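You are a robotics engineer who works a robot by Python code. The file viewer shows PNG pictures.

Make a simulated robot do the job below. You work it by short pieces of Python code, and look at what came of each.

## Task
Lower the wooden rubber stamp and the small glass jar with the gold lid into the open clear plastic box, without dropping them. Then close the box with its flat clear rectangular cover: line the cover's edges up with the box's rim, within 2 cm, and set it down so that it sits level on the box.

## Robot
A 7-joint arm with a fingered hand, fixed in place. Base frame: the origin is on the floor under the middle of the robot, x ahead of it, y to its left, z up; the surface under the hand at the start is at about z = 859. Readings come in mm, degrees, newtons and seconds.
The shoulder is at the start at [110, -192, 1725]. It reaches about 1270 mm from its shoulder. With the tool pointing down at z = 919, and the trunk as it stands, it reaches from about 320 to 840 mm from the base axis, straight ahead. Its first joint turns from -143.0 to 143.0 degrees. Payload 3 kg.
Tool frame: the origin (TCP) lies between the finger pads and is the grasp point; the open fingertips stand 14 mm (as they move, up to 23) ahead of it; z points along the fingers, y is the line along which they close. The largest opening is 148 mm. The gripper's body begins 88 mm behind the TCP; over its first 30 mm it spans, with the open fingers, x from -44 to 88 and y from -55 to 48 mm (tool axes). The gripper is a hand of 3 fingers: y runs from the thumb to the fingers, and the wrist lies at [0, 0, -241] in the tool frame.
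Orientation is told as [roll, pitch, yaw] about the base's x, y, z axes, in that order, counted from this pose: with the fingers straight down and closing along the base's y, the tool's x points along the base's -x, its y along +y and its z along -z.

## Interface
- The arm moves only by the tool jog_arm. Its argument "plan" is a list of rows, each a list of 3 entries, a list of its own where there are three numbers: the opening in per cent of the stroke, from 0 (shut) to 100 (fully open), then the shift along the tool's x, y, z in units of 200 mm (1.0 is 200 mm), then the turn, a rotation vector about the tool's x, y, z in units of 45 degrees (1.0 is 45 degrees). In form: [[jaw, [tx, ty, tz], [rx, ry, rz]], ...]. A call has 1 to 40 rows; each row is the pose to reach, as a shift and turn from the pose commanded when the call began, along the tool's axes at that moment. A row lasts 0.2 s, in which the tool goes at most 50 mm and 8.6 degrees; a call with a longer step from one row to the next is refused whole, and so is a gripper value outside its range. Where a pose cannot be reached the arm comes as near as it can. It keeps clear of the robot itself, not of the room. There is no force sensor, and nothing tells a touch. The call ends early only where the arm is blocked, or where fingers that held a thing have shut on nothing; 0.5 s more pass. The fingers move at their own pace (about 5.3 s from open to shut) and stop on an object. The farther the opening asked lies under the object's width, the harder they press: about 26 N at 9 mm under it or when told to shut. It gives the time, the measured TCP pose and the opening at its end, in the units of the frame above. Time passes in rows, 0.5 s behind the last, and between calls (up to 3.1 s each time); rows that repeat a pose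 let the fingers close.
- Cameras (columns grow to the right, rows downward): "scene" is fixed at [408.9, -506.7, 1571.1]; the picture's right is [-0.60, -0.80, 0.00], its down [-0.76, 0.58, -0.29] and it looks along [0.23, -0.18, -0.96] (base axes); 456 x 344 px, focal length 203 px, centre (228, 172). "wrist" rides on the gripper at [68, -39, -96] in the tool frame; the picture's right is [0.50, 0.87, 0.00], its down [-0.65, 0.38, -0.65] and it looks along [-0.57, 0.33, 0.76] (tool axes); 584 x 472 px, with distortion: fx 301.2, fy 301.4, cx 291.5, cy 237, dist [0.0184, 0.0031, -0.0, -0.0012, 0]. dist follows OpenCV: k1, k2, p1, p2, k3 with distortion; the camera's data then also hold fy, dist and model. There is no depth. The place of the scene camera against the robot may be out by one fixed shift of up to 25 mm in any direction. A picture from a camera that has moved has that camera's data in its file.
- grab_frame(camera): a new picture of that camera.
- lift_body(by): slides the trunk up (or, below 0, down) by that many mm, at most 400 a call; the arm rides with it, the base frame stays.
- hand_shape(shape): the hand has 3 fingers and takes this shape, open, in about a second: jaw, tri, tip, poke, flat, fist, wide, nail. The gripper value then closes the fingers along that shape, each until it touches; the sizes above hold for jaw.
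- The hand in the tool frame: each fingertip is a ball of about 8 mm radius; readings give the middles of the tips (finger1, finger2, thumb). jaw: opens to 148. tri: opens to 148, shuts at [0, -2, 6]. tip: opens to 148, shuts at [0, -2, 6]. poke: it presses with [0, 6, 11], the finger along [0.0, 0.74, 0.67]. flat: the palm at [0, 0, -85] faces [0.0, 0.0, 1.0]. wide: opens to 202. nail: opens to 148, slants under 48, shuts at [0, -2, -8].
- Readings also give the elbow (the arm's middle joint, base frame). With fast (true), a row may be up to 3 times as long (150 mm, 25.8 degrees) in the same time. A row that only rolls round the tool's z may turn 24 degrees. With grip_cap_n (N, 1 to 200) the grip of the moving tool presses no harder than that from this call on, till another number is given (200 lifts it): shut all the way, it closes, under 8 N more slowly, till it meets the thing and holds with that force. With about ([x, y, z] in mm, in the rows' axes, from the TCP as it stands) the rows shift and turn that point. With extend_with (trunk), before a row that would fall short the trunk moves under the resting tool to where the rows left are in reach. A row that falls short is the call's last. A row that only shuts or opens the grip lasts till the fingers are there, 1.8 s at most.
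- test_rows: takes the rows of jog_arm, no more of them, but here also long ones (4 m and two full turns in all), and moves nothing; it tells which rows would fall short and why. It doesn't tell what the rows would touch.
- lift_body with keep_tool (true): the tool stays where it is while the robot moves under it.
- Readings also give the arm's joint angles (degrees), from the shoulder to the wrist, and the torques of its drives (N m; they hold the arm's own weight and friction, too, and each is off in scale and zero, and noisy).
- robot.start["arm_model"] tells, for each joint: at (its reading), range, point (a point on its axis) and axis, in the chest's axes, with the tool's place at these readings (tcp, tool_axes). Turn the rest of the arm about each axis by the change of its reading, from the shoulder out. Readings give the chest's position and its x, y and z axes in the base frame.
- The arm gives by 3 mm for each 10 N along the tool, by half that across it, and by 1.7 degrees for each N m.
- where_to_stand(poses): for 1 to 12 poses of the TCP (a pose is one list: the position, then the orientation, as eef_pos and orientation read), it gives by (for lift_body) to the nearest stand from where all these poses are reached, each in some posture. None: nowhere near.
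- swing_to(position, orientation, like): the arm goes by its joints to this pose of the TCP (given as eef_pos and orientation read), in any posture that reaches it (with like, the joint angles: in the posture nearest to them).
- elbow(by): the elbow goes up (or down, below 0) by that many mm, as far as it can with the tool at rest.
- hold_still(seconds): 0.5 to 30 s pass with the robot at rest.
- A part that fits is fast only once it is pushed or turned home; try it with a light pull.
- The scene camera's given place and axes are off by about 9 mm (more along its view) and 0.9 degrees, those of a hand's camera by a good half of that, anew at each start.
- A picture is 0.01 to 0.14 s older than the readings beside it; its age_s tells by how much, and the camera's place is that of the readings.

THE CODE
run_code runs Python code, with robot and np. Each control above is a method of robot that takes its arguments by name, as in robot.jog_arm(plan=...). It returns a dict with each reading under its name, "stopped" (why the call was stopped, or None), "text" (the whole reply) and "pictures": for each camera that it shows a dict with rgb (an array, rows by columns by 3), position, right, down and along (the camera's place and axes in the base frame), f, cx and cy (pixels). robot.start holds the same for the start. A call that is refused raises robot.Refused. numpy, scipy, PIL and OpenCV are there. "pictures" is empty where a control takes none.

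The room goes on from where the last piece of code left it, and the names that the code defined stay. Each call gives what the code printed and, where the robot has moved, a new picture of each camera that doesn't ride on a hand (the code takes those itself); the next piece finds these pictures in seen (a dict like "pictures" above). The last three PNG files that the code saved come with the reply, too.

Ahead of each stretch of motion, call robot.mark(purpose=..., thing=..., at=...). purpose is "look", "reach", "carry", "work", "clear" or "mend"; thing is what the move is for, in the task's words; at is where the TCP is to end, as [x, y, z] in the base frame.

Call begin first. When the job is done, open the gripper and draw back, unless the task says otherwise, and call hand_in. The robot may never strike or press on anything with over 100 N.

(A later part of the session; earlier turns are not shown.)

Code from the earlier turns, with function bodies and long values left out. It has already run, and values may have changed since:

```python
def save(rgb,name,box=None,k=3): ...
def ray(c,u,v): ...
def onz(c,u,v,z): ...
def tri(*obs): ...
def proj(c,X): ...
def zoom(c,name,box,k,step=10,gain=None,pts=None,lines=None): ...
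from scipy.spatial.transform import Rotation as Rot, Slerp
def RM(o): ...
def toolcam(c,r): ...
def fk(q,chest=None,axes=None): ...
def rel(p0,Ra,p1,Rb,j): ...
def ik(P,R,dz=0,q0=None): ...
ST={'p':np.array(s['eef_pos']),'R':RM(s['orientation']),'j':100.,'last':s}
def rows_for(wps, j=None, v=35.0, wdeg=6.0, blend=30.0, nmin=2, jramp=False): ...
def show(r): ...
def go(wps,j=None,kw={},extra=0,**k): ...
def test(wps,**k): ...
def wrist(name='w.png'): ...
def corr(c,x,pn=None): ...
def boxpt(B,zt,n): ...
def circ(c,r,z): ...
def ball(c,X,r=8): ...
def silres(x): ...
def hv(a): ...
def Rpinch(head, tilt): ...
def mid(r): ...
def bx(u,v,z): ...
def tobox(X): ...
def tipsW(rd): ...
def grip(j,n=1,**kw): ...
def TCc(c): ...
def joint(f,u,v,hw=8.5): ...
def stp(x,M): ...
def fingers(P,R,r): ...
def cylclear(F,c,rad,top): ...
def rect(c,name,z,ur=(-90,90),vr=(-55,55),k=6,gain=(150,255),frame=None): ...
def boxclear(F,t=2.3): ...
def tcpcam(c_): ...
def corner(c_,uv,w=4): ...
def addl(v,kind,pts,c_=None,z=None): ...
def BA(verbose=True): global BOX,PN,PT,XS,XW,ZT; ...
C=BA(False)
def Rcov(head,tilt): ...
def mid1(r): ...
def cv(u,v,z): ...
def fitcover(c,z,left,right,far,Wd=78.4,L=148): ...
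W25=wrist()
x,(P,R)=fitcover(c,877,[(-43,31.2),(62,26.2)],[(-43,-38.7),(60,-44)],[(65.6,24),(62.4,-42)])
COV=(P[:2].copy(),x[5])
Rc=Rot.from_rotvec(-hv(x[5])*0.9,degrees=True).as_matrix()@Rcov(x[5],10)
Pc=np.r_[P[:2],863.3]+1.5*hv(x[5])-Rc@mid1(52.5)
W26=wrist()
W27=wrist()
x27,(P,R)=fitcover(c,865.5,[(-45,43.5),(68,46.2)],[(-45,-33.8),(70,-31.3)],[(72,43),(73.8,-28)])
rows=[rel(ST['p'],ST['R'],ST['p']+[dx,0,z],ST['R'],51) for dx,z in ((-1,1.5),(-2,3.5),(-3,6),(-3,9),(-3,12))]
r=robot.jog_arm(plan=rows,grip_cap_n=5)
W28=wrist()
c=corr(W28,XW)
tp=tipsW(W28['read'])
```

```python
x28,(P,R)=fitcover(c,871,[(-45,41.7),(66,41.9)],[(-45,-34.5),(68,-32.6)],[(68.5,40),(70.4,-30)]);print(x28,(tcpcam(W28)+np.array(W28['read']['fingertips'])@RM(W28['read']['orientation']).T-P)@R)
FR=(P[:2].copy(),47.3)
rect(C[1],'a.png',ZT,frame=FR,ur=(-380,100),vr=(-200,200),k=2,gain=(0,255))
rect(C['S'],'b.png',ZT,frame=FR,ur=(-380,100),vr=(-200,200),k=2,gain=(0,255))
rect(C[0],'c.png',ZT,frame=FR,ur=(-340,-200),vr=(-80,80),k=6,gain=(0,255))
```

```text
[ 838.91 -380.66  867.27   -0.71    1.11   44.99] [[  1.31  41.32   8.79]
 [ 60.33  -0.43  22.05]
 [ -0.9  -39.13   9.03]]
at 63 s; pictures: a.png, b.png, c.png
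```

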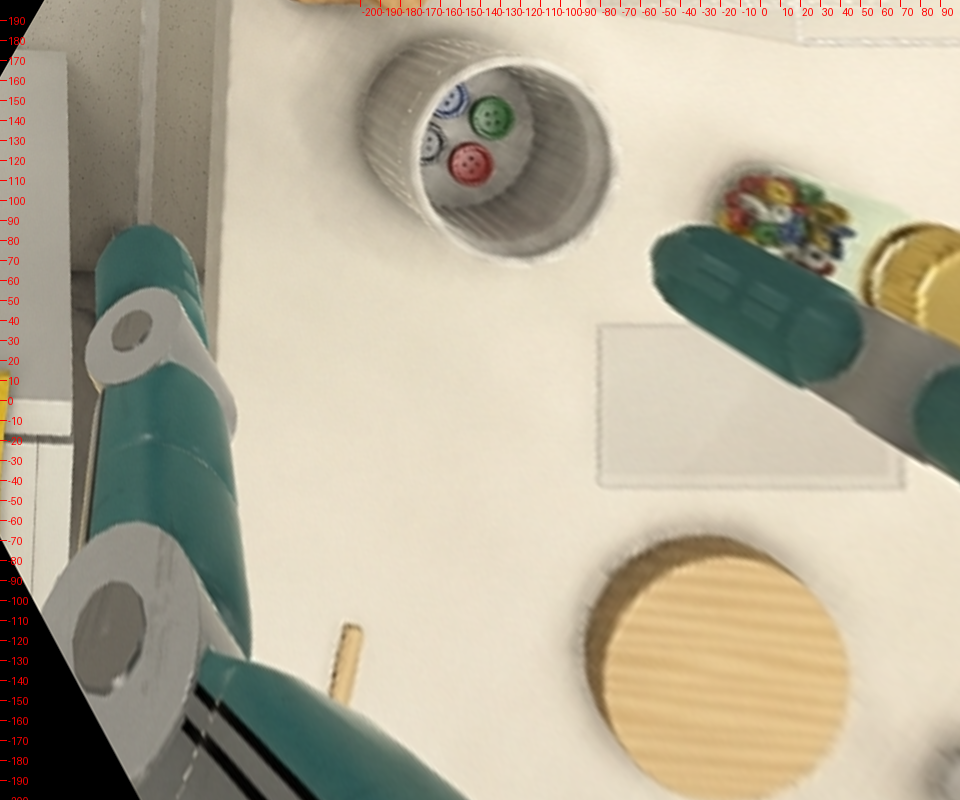

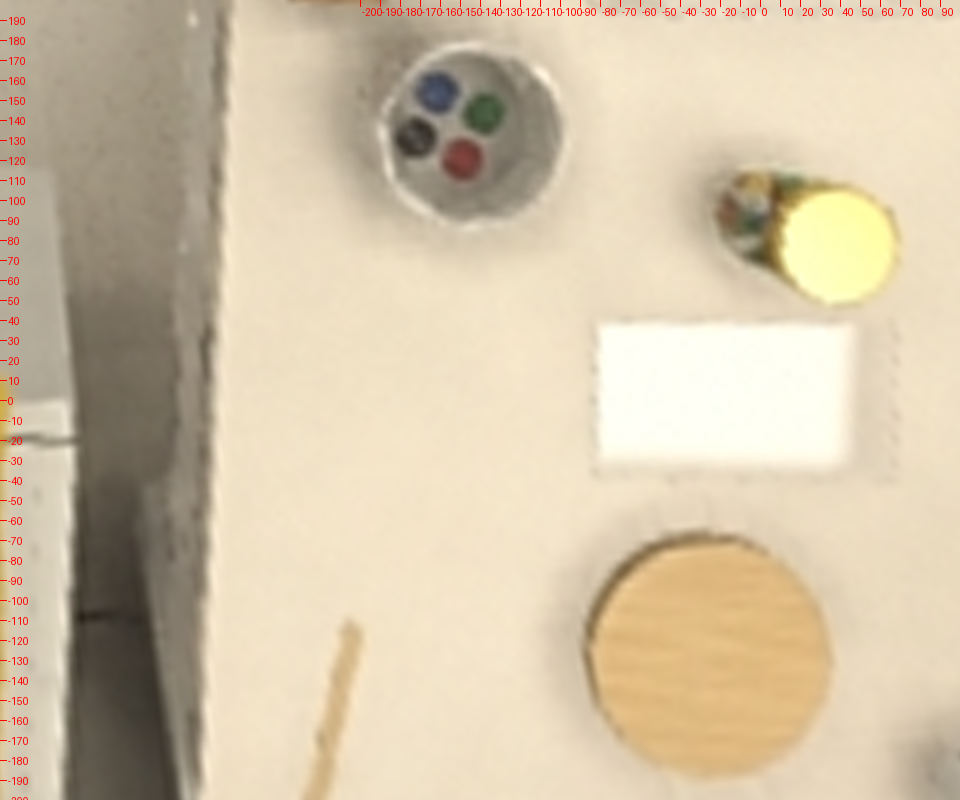

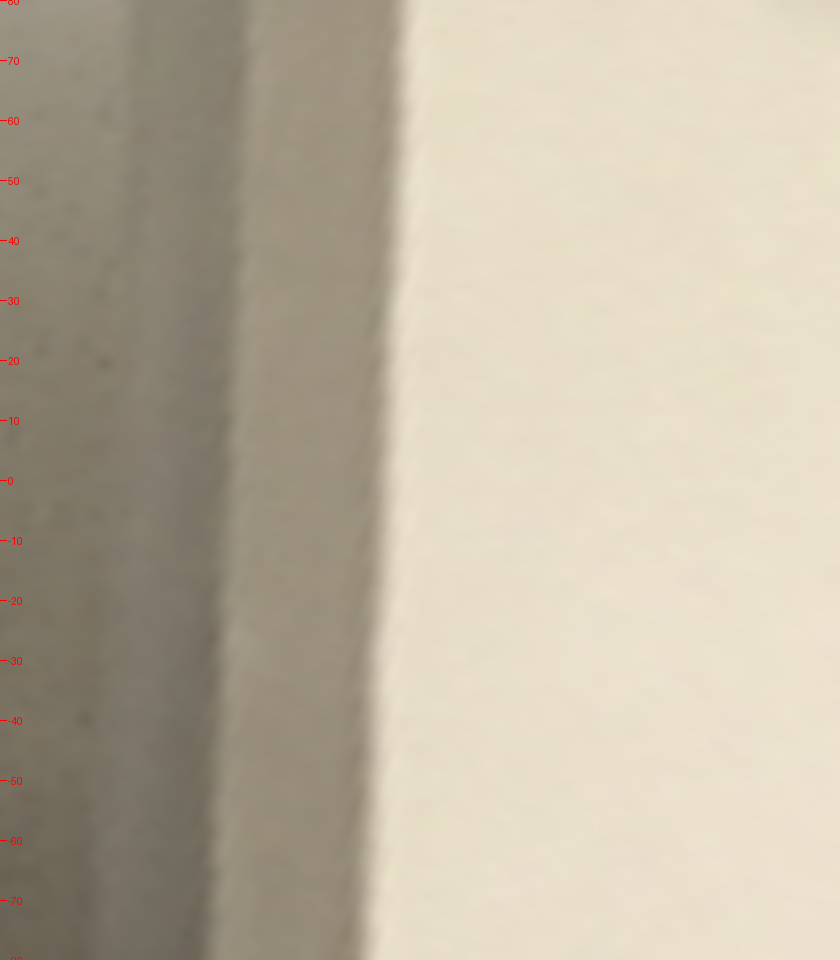

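```python
ST['p']=.6*tcpcam(W28)+.4*np.array(W28['read']['eef_pos'])
p_=ST['p'].copy()
wp=[(p_-12*hv(45)+[0,0,-2.5],None),(p_-245*hv(45)+[0,0,-2.5],None)]
if test(wp,v=16,blend=3):
    robot.mark(purpose='work',thing='flat clear rectangular cover',at=(p_-263*hv(45)).round(1).tolist())
    go(wp,v=16,blend=3)
    W29=wrist();c=corr(W29,XW);tp=tipsW(W29['read']);print(tcpcam(W29),ST['p'],tp,np.linalg.norm(tp[0]-tp[2]))
    COV=((P-245*hv(45))[:2],45.)
    rect(c,'a.png',865.5,frame=COV,vr=(-75,65),gain=(100,255))
```

```text
every row is in reach
fingertips at the last pose, as now bent (base frame): [[637.0, -524.0, 874.0], [709.0, -512.0, 886.0], [693.0, -582.0, 875.0]]
{'stopped': None, 't': 66.9, 'eef_pos': [679.4, -540.9, 885.6], 'orientation': [4.1, -9.2, 14.1], 'gripper_width': 74.2, 'fingertips': [[39.7, 24.6, 6.1], [-37.4, 20.5, 6.7], [-0.2, -44.6, 6.0]], 'joint angles': [-4.3, 9.7, 28.5, 12.4, 56.3, -29.9, -133.0], 'joint torques': [2.39, 11.89, 11.17, 2.51, -0.02, 0.23, -0.14], 'chest position': [2.5, -3.1, 1589.3]}
wrist 29
[ 679.88 -541.97  884.62] [ 680.74 -539.55  883.59] [[ 635.98 -526.06  874.98]
 [ 710.92 -511.41  886.43]
 [ 691.75 -583.22  876.58]] 79.87903354447899
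at 67 s; pictures: scene, w.png, a.png
```

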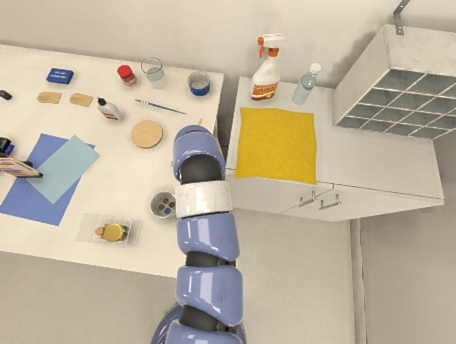

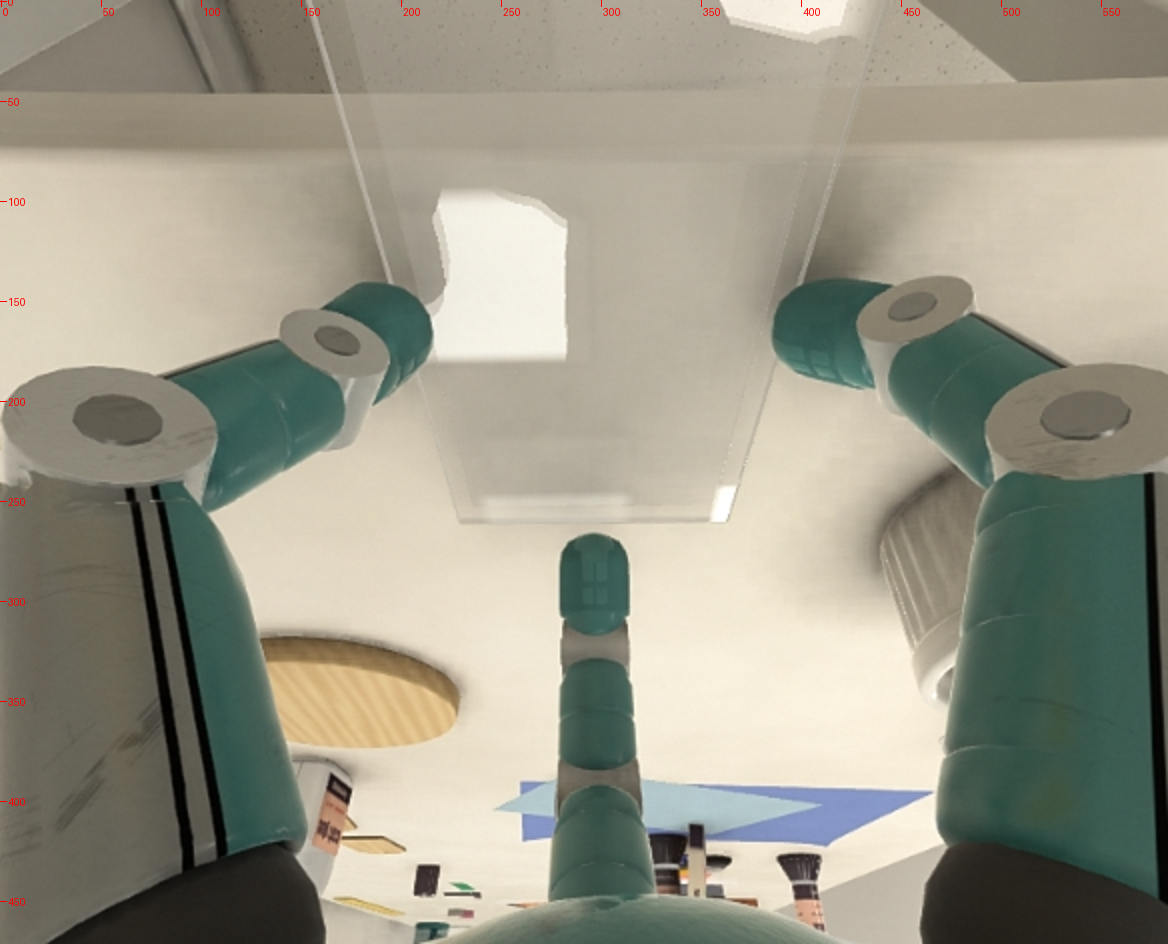

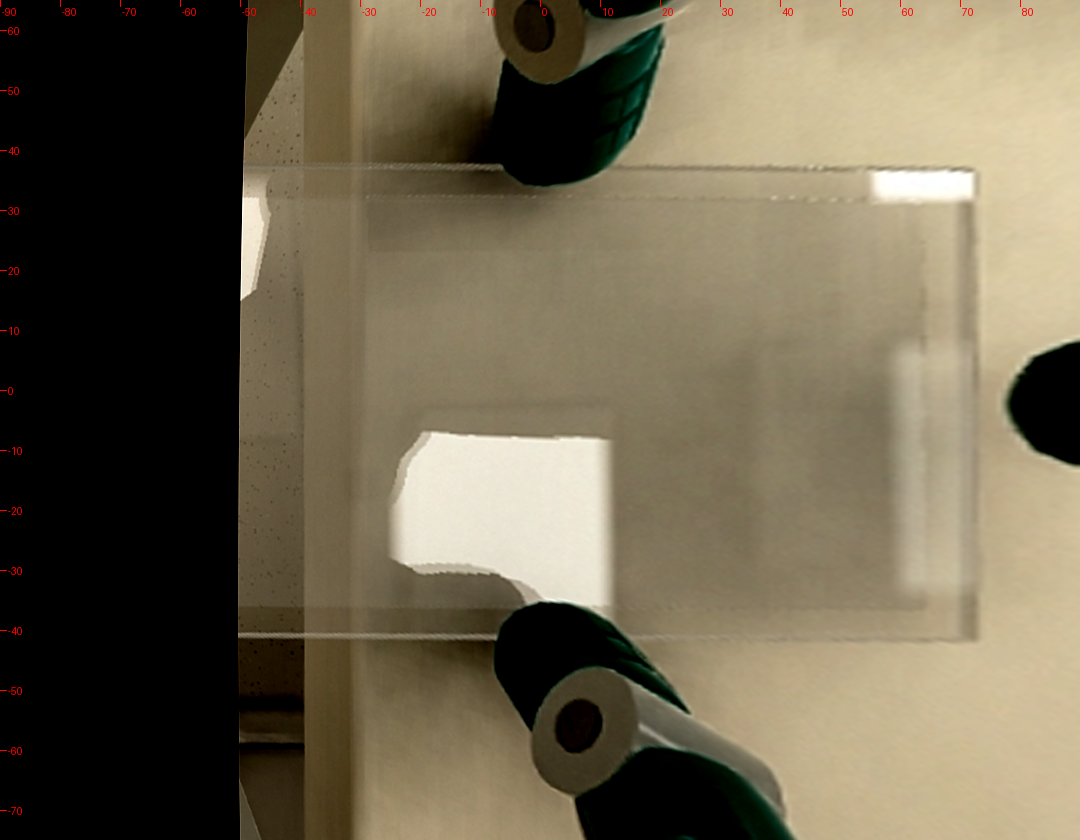

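```python
p_=ST['p'].copy()
rows=[rel(ST['p'],ST['R'],p_-d*hv(45)+[0,0,z],ST['R'],j) for d,z,j in ((3,0,51),(9,0,51),(15,0,51),(18,0,51),(18,0,51),(18,.7,69),(18,1.2,69),(18,1.5,69),(18,1.5,69))]
r=robot.jog_arm(plan=rows);ST.update(p=p_-18*hv(45)+[0,0,1.5],j=69,last=r);show(r)
W30=wrist();c=corr(W30,XW);tp=tipsW(W30['read']);print(tcpcam(W30),ST['p'],tp,np.linalg.norm(tp[0]-tp[2]))
COV=(cv(-19,-2,0)[:2],45.)
rect(c,'a.png',865.5,frame=COV,vr=(-75,65),gain=(100,255))
```

```text
{'stopped': None, 't': 69.3, 'eef_pos': [668.8, -553.4, 884.5], 'orientation': [4.1, -9.1, 14.2], 'gripper_width': 101.0, 'fingertips': [[50.2, 29.4, 5.7], [-50.8, 29.5, 6.0], [0.0, -58.7, 6.5]], 'joint angles': [-2.9, 9.5, 28.7, 12.6, 57.1, -30.0, -133.9], 'joint torques': [1.47, 12.48, 11.35, 2.3, 0.29, 0.03, -0.01], 'chest position': [2.5, -3.3, 1589.3]}
wrist 30
[ 667.33 -554.79  885.28] [ 668.01 -552.28  885.09] [[ 614.   -536.6   873.02]
 [ 710.7  -512.    888.71]
 [ 684.69 -609.3   873.95]] 101.40162720587878
at 69 s; pictures: scene, w.png, a.png
```

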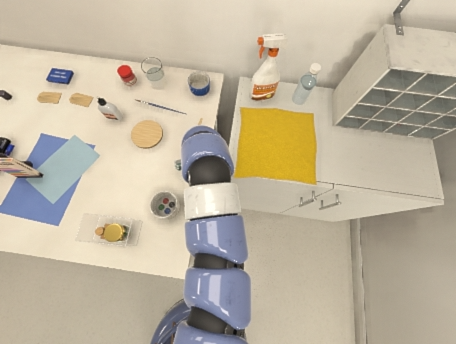

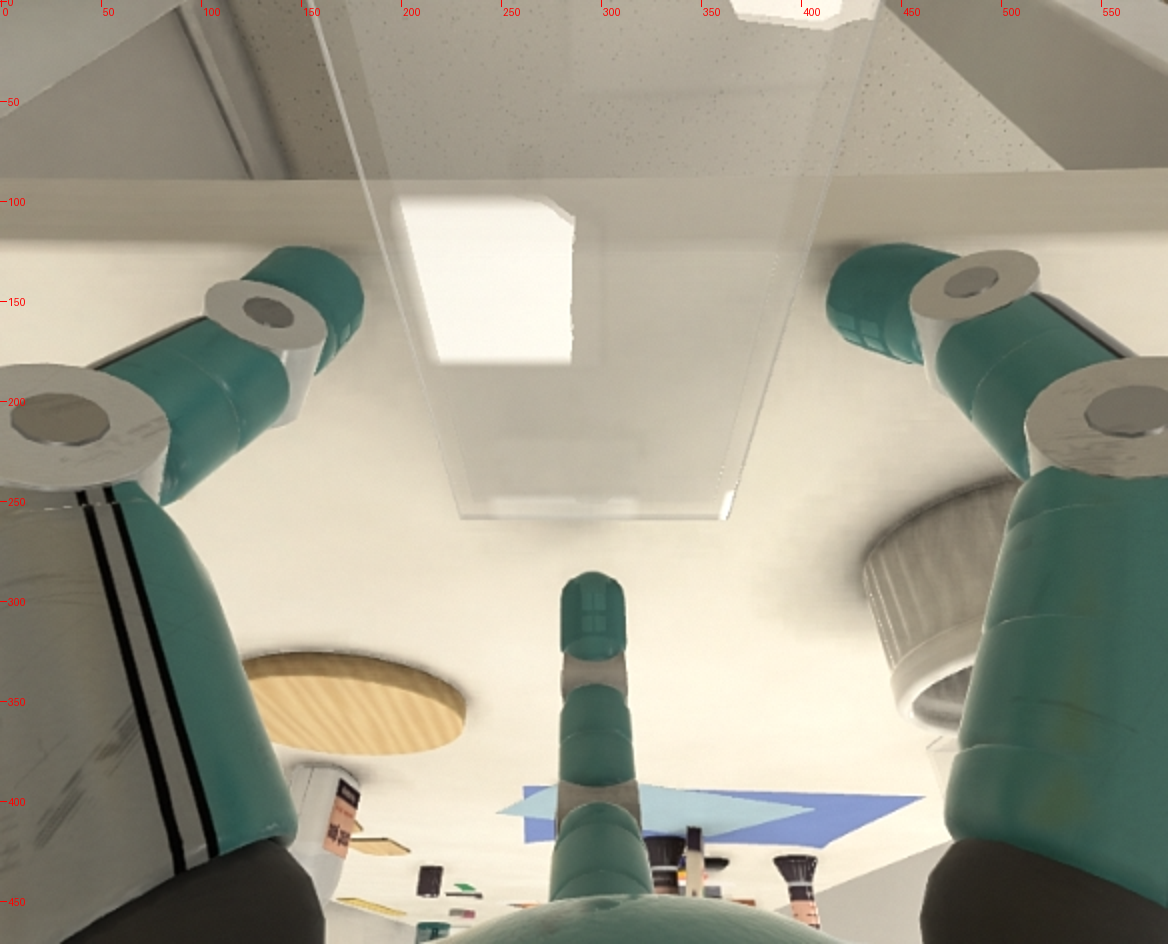

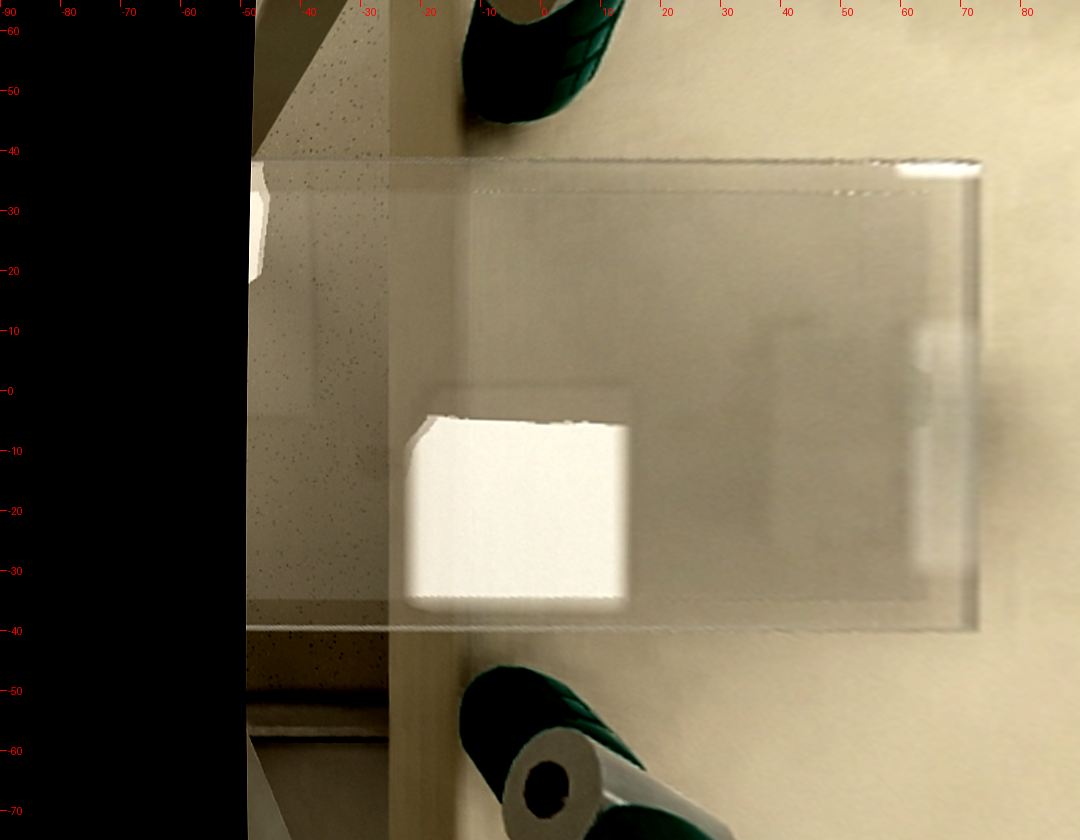

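```python
x30,(P,R)=fitcover(c,865.5,[(-45,38.9),(70,38.6)],[(-45,-40),(70,-40.2)],[(73.7,36),(73.2,-38)]);print(x30)
ST['p']=.85*tcpcam(W30)+.15*np.array(W30['read']['eef_pos'])
Rc=Rcov(x30[5],13)
Pc=P-20.5*hv(x30[5])+[0,0,-2.0]-Rc@mid1(53);print(Pc,Pc-ST['p'])
robot.mark(purpose='reach',thing='flat clear rectangular cover',at=Pc.round(1).tolist())
go([(Pc+[0,0,8],Rc),(Pc,Rc)],v=6,wdeg=2,blend=4)
W31=wrist();c=corr(W31,XW);tp=tipsW(W31['read']);print(tcpcam(W31),ST['p'],(tp-P)@R)
COV=(P[:2].copy(),x30[5])
rect(c,'a.png',865.5,frame=COV,vr=(-75,65),gain=(100,255))
```

```text
[ 653.22 -570.16  866.12    0.18    0.07   44.87]
[ 656.04 -567.36  875.92] [-11.51 -12.78  -9.24]
{'stopped': None, 't': 71.1, 'eef_pos': [657.7, -564.7, 875.4], 'orientation': [6.5, -11.4, 14.2], 'gripper_width': 101.0, 'fingertips': [[50.2, 29.4, 5.7], [-50.8, 29.5, 6.0], [0.0, -58.7, 6.5]], 'joint angles': [0.2, 9.9, 27.9, 11.9, 58.8, -29.7, -139.0], 'joint torques': [1.33, 12.35, 11.01, 2.59, 0.3, -0.04, -0.06], 'chest position': [2.5, -3.3, 1589.3]}
wrist 31
[ 658.1  -565.45  876.13] [ 656.04 -567.36  875.92] [[-19.67  51.25  -3.12]
 [ 65.58   0.89  16.83]
 [-20.12 -50.15  -3.42]]
at 71 s; pictures: scene, w.png, a.png
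```

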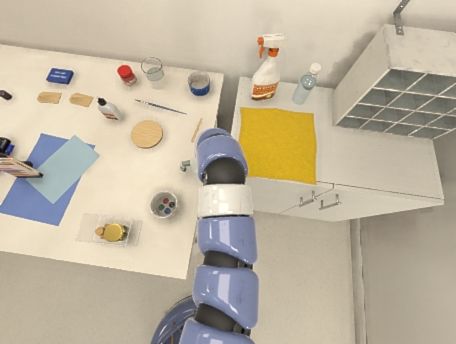

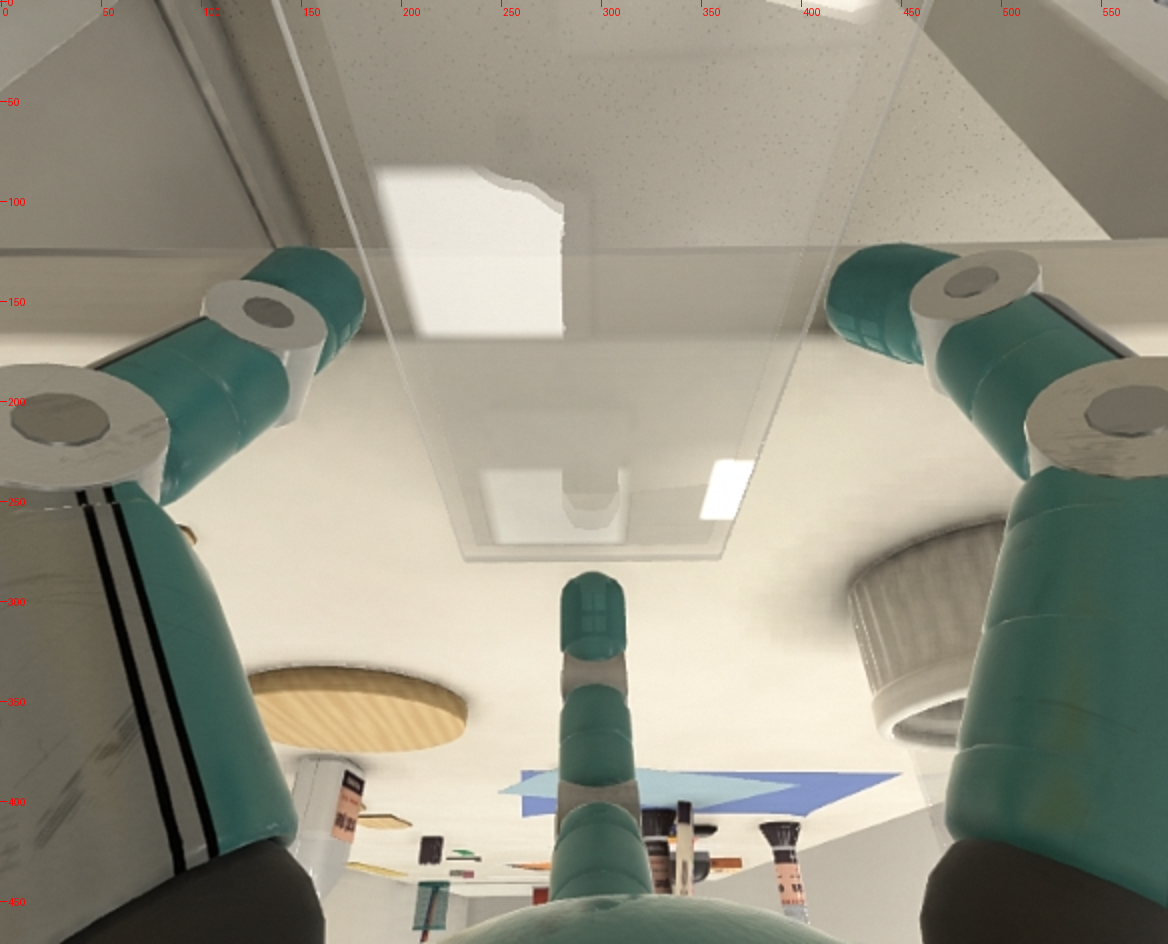

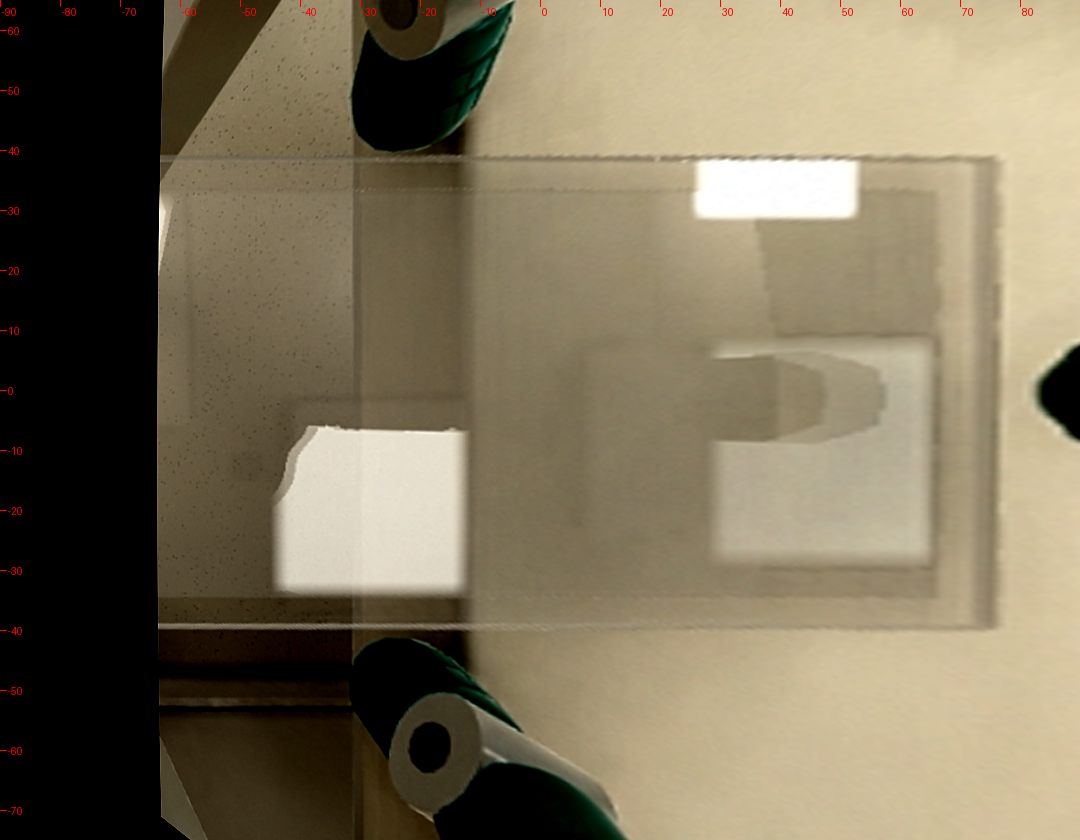

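```python
p_=ST['p']-1.5*hv(45)
r=robot.jog_arm(plan=[rel(ST['p'],ST['R'],p_,ST['R'],49)]*5,grip_cap_n=15);ST.update(p=p_,j=49,last=r);show(r)
W32=wrist('w0.png');tp=tipsW(r);print((tp-P)@R,np.linalg.norm(tp[0]-tp[2]))
if np.linalg.norm(tp[0]-tp[2])>87:
    robot.mark(purpose='carry',thing='flat clear rectangular cover',at=(bx(-19,0,945)-Rc@mid1(52.5)).round(1).tolist())
    go([(p_+8*hv(45)+[0,0,9],None)],v=4) if False else None
    rows=[rel(ST['p'],ST['R'],p_+d*hv(45)+[0,0,z],ST['R'],49) for d,z in ((0,2),(0,5),(1,8),(3,10))]
    r=robot.jog_arm(plan=rows);ST.update(p=p_+3*hv(45)+[0,0,10],last=r);show(r)
    W33=wrist();c=corr(W33,XW);tp=tipsW(r);print(tcpcam(W33),ST['p'],(tp-P)@R,np.linalg.norm(tp[0]-tp[2]))
    rect(c,'a.png',874,frame=COV,vr=(-75,65),gain=(100,255))
```

```text
{'stopped': None, 't': 72.6, 'eef_pos': [656.7, -566.7, 876.5], 'orientation': [6.5, -11.4, 14.4], 'gripper_width': 75.5, 'fingertips': [[41.5, 28.6, 5.7], [-21.7, 13.8, 2.2], [-0.2, -50.6, 6.0]], 'joint angles': [0.3, 9.9, 27.9, 11.9, 58.7, -29.8, -139.3], 'joint torques': [0.4, 14.45, 9.55, 4.2, 0.89, -0.06, 0.03], 'chest position': [2.4, -3.6, 1589.3]}
wrist 32
[[-15.    45.43  -0.36]
 [ 30.41   1.23  14.09]
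 [-18.08 -44.02  -0.92]] 89.50765330406108
{'stopped': None, 't': 74.0, 'eef_pos': [659.7, -564.8, 886.2], 'orientation': [6.6, -11.4, 14.3], 'gripper_width': 77.4, 'fingertips': [[43.5, 26.5, 6.2], [-22.9, 14.2, 2.8], [-0.2, -50.6, 6.0]], 'joint angles': [-1.9, 9.8, 29.3, 11.6, 60.9, -29.9, -138.7], 'joint torques': [1.85, 13.97, 11.95, 3.52, 0.46, 0.29, -0.12], 'chest position': [2.5, -3.4, 1589.3]}
wrist 33
[ 658.83 -565.48  884.52] [ 657.1  -566.3   885.92] [[-14.07  43.91   8.28]
 [ 35.21   0.19  23.52]
 [-14.68 -44.71   8.71]] 88.62358602539163
at 74 s; pictures: scene, w0.png, w.png, a.png
```

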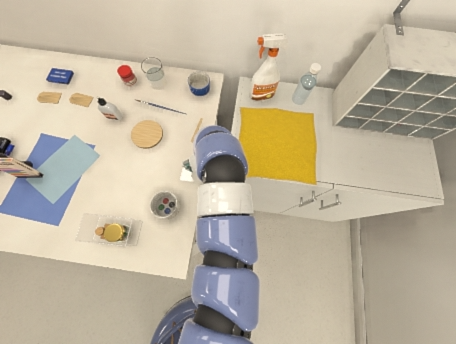

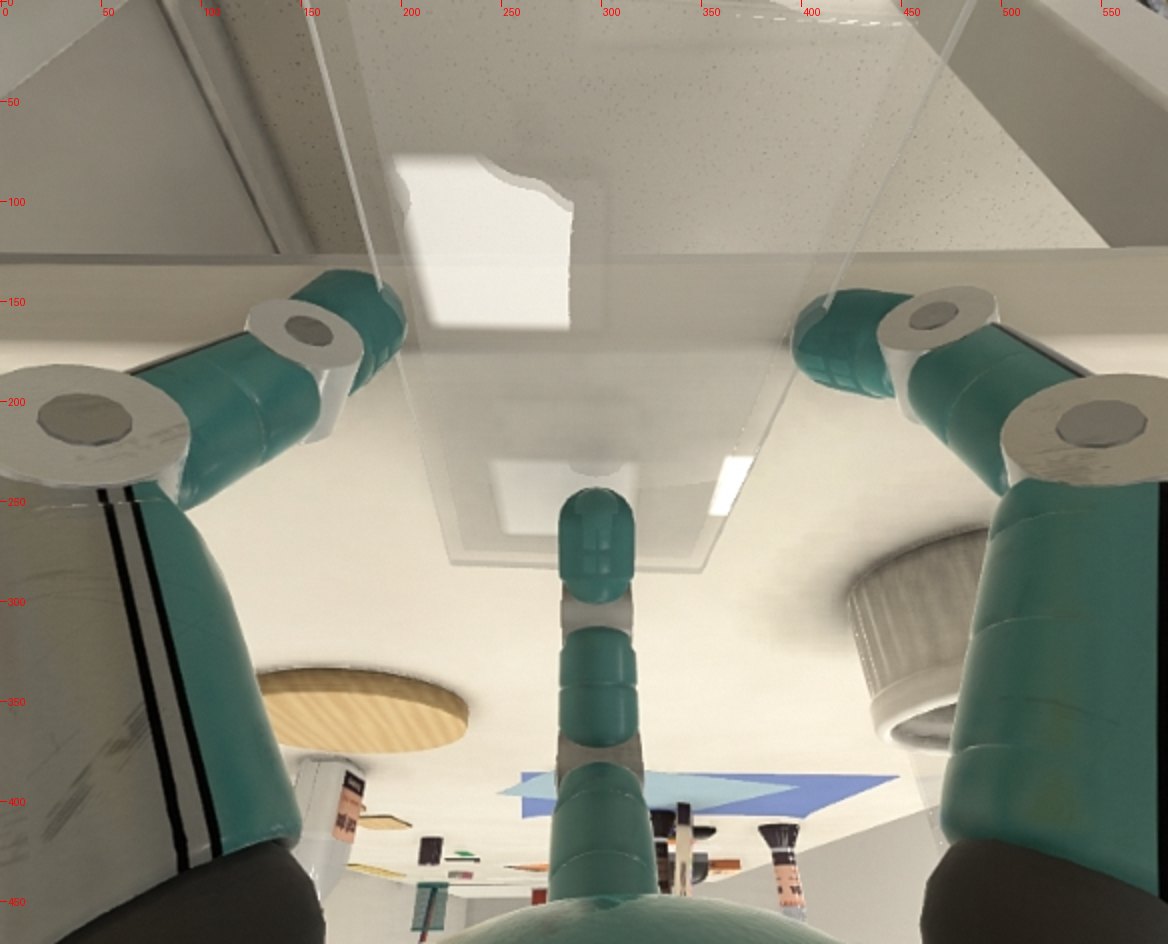

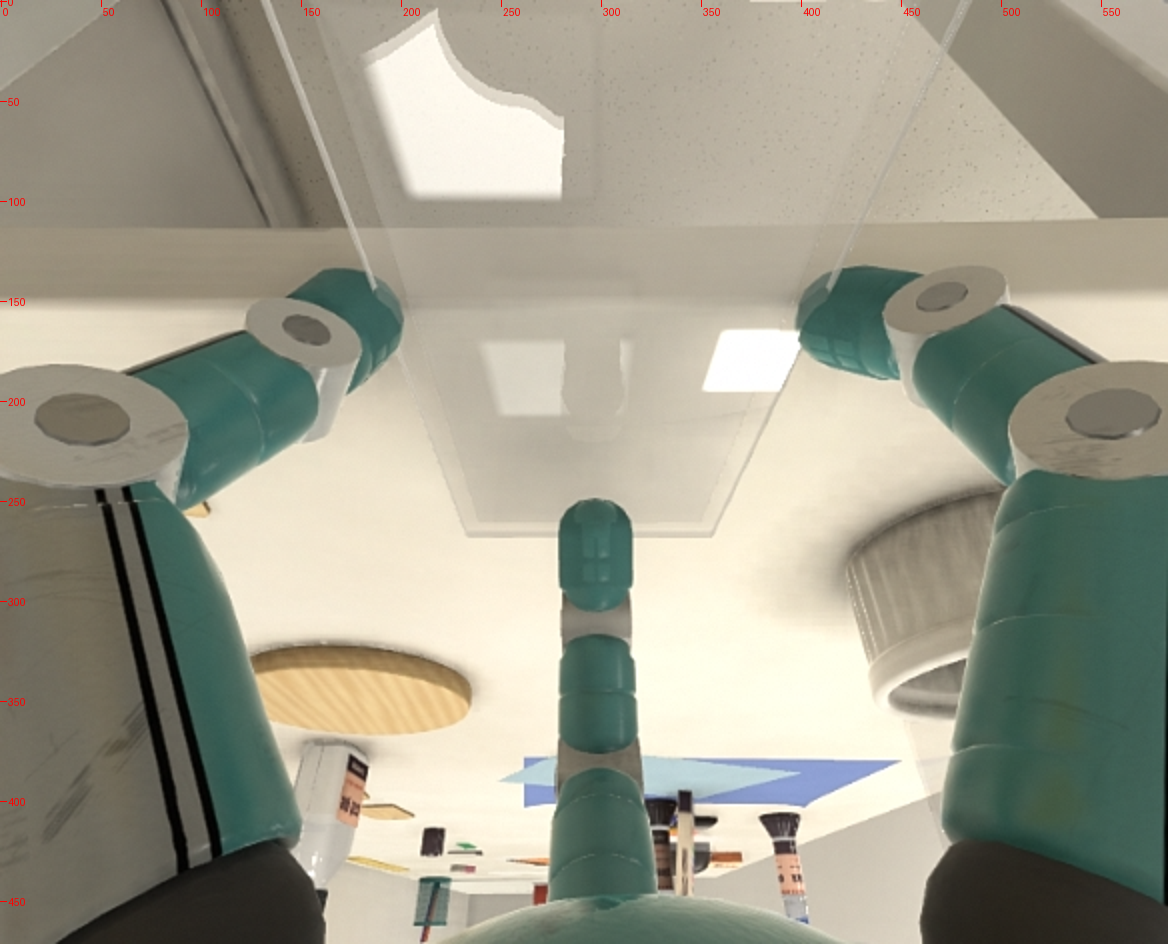

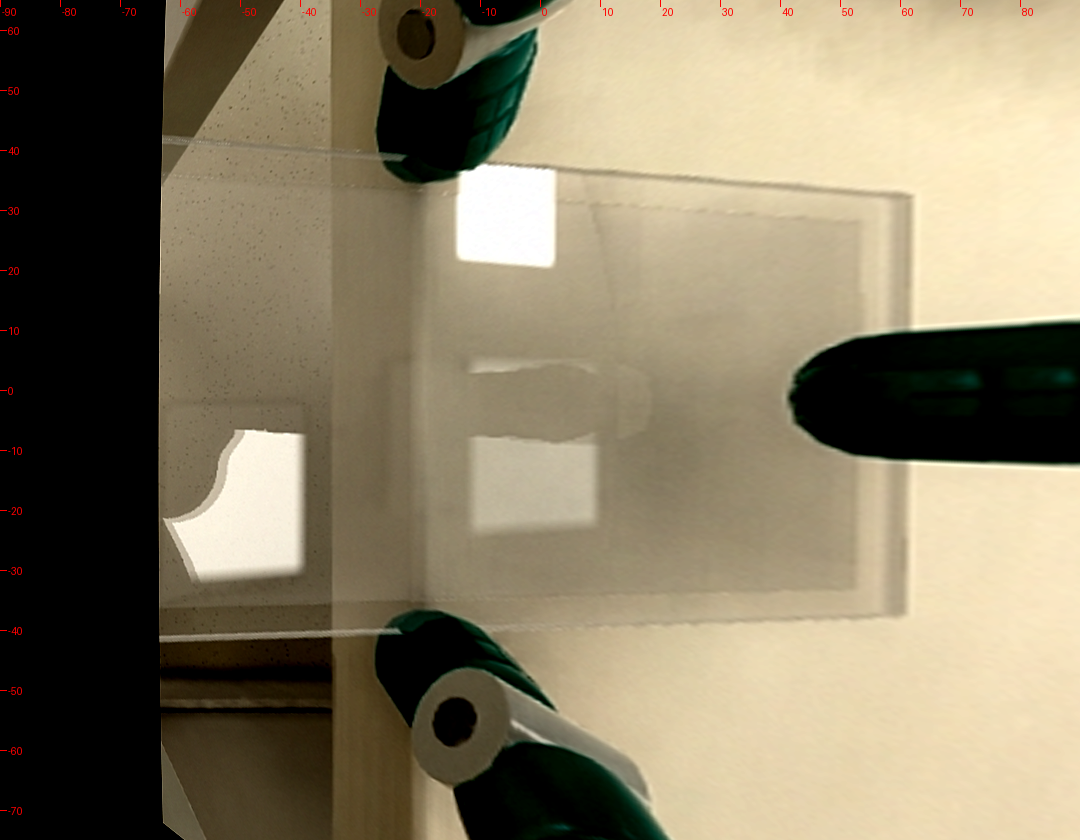

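```python
x33,(P3,R3)=fitcover(c,874,[(-60,42.3),(58,33)],[(-60,-41.8),(58,-37.7)],[(62.3,30),(61,-36)]);print(x33,(tcpcam(W33)+np.array(W33['read']['fingertips'])@RM(W33['read']['orientation']).T-P3)@R3)
p2=p_+20*hv(135)+.5*hv(45)
robot.mark(purpose='mend',thing='flat clear rectangular cover',at=p2.round(1).tolist())
rows,_,_,_=rows_for([(p2+[0,0,5],None),(p2,None)],v=8,blend=4)
rows+=[rel(ST['p'],ST['R'],p2,ST['R'],j) for j in (49,70,70,70,70,70)]
r=robot.jog_arm(plan=rows,grip_cap_n=8);ST.update(p=p2,j=70,last=r);show(r)
W34=wrist();c=corr(W34,XW);tp=tipsW(r)
COV=(cv(0,20,0)[:2],COV[1])
rect(c,'a.png',865.5,frame=COV,vr=(-75,65),gain=(100,255))
rect(C[1],'b.png',861,frame=COV,ur=(-160,20),vr=(-70,70),k=5,gain=(0,255))
```

```text
[ 657.97 -567.07  872.19    0.14    6.57   44.  ] [[-21.32  44.85  -1.89]
 [ 26.58   1.89  18.89]
 [-20.6  -43.77  -1.44]]
{'stopped': None, 't': 77.3, 'eef_pos': [642.8, -552.8, 876.2], 'orientation': [6.6, -11.4, 14.3], 'gripper_width': 104.4, 'fingertips': [[51.7, 30.2, 5.6], [-51.0, 29.0, 5.8], [0.2, -59.7, 6.0]], 'joint angles': [-0.6, 8.1, 29.4, 13.3, 63.9, -29.7, -135.0], 'joint torques': [1.04, 11.5, 11.17, 3.83, 0.35, -0.01, -0.08], 'chest position': [2.3, -3.3, 1589.3]}
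wrist 34
at 77 s; pictures: scene, w.png, a.png, b.png
```

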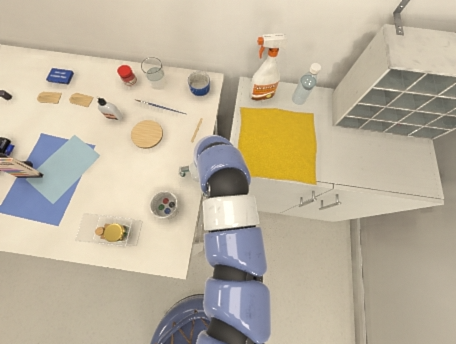

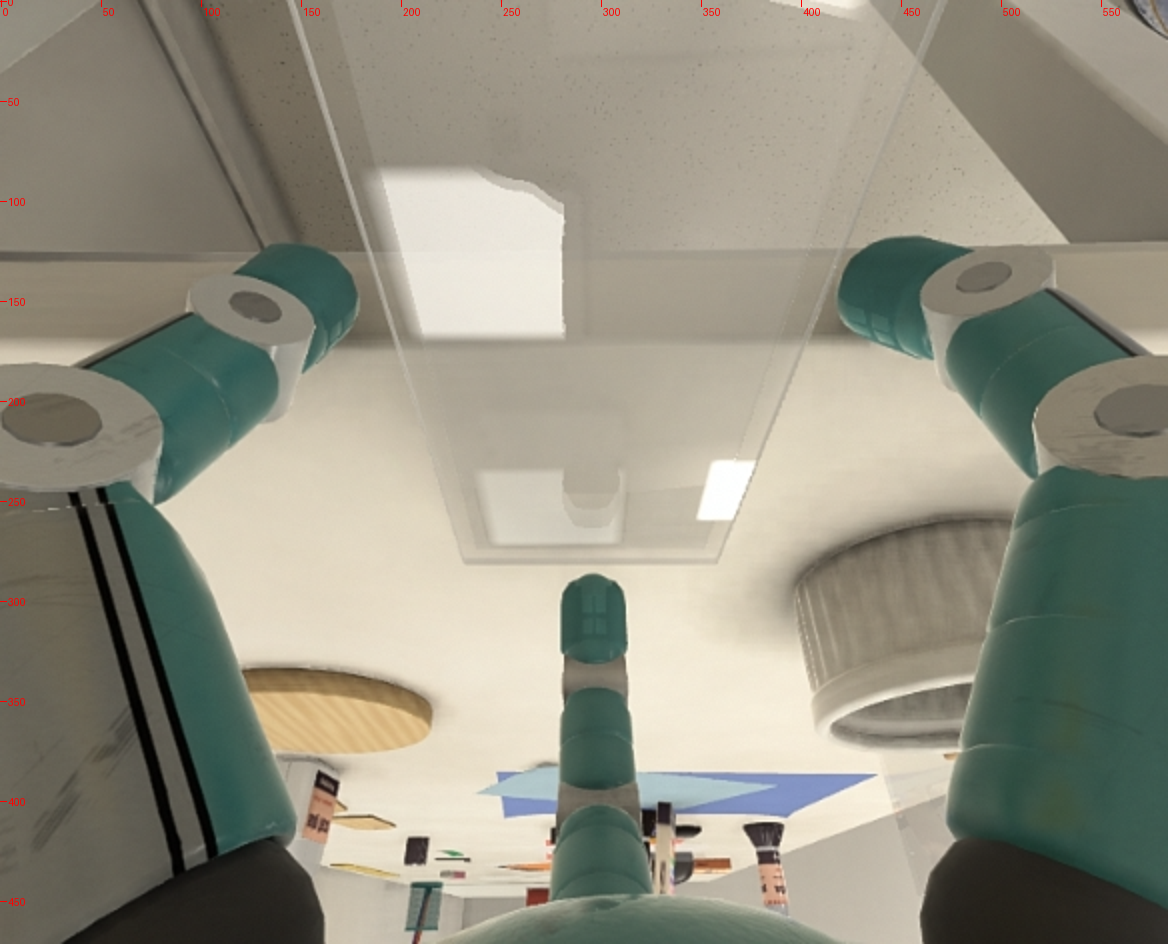

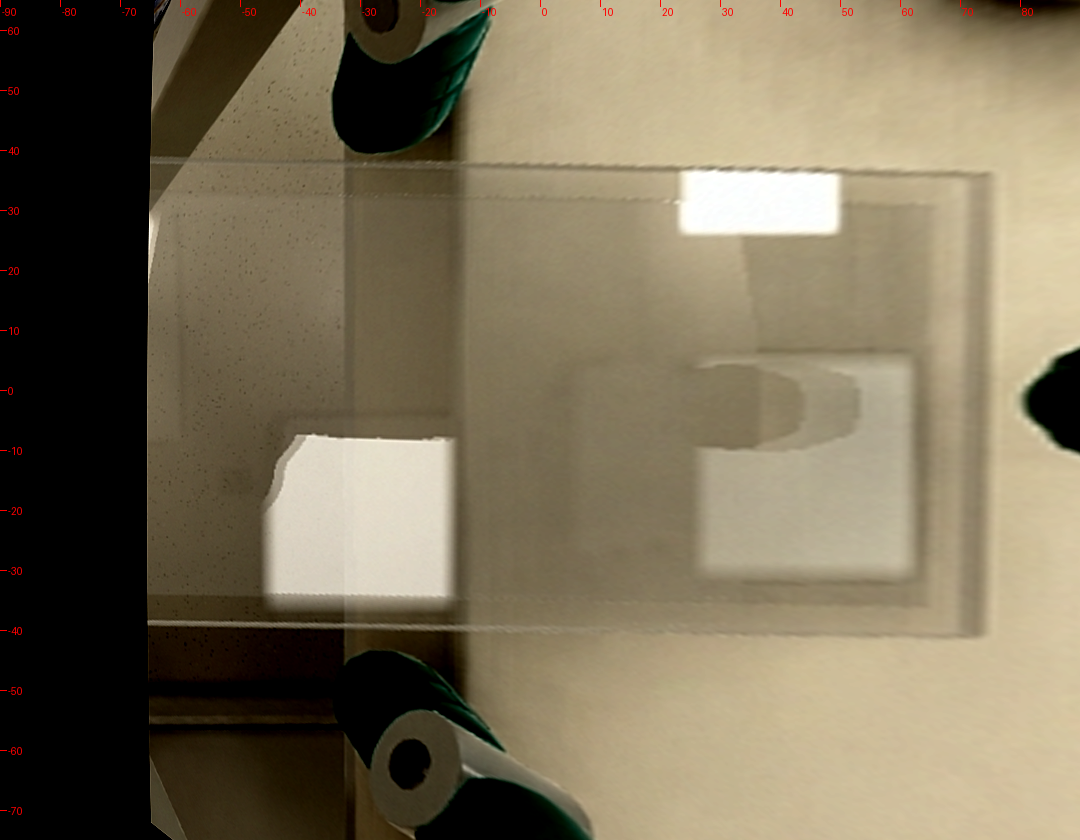

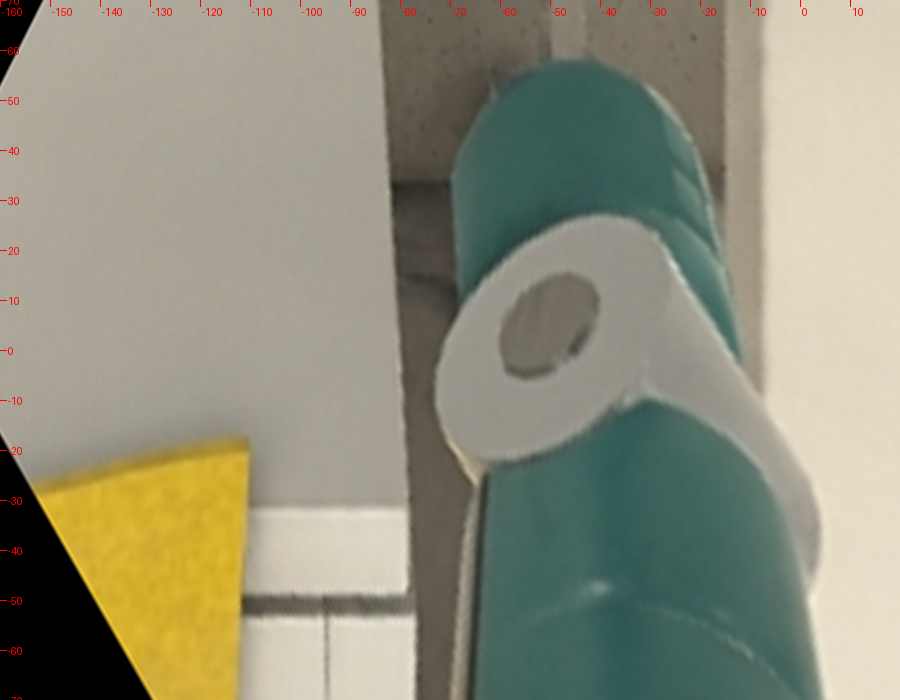

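```python
x34,(P,R)=fitcover(c,865.5,[(-62,39),(70,36.7)],[(-62,-39),(70,-41.1)],[(75.6,34),(74.3,-39)]);print(x34)
ST['p']=.85*tcpcam(W34)+.15*np.array(W34['read']['eef_pos'])
Rd=RM([0,0,x34[5]-90])
Pd=P-48.5*hv(x34[5])+[0,0,-1.8+6];print(Pd)
wp=[(ST['p']+[0,0,22]-4*hv(45),None),(Pd+[0,0,24],Rd),(Pd,Rd)]
Pb=bx(-48,0,950);Rb=RM([0,0,BOX[2]-90])
print(robot.test_rows(plan=[rel(ST['p'],ST['R'],a,b,70) for a,b in [(Pd,Rd),(Pd+[0,0,110],Rd),(Pb+[0,0,30],Rb),(Pb,Rb),(Pb+[0,0,45],Rb)]])['text'])
if test(wp,v=9,wdeg=7.5,blend=5):
    robot.mark(purpose='mend',thing='flat clear rectangular cover',at=Pd.round(1).tolist())
    go(wp,v=9,wdeg=7.5,blend=5)
    W35=wrist();c=corr(W35,XW);tp=tipsW(W35['read']);print(tcpcam(W35),ST['p'],(tp-P)@R)
    COV=(P[:2].copy(),x34[5])
    rect(c,'a.png',P[2],frame=COV,ur=(-110,80),vr=(-65,65),gain=(100,255))
```

```text
[ 641.48 -555.11  864.92    0.04    0.1    43.93]
[ 606.55 -588.75  869.12]
every row is in reach
fingertips at the last pose, as now bent (base frame): [[606.0, -207.0, 989.0], [680.0, -277.0, 989.0], [583.0, -308.0, 989.0]]
every row is in reach
fingertips at the last pose, as now bent (base frame): [[590.0, -529.0, 864.0], [661.0, -604.0, 864.0], [562.0, -629.0, 864.0]]
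{'stopped': None, 't': 81.2, 'eef_pos': [603.8, -588.7, 870.5], 'orientation': [0.0, -0.1, -45.9], 'gripper_width': 103.9, 'fingertips': [[52.0, 29.4, 6.2], [-51.0, 29.0, 5.8], [0.2, -59.7, 6.0]], 'joint angles': [-2.1, 8.0, 29.3, 13.8, 51.3, -31.1, -71.2], 'joint torques': [1.86, 11.78, 10.89, 3.01, 0.04, 0.02, -0.1], 'chest position': [1.5, -2.9, 1593.0]}
wrist 35
[ 604.86 -585.83  868.55] [ 606.55 -588.75  869.12] [[ -21.2    54.02   -0.78]
 [ -21.29  -48.98   -0.13]
 [-110.14    1.95   -0.61]]
at 81 s; pictures: scene, w.png, a.png
```

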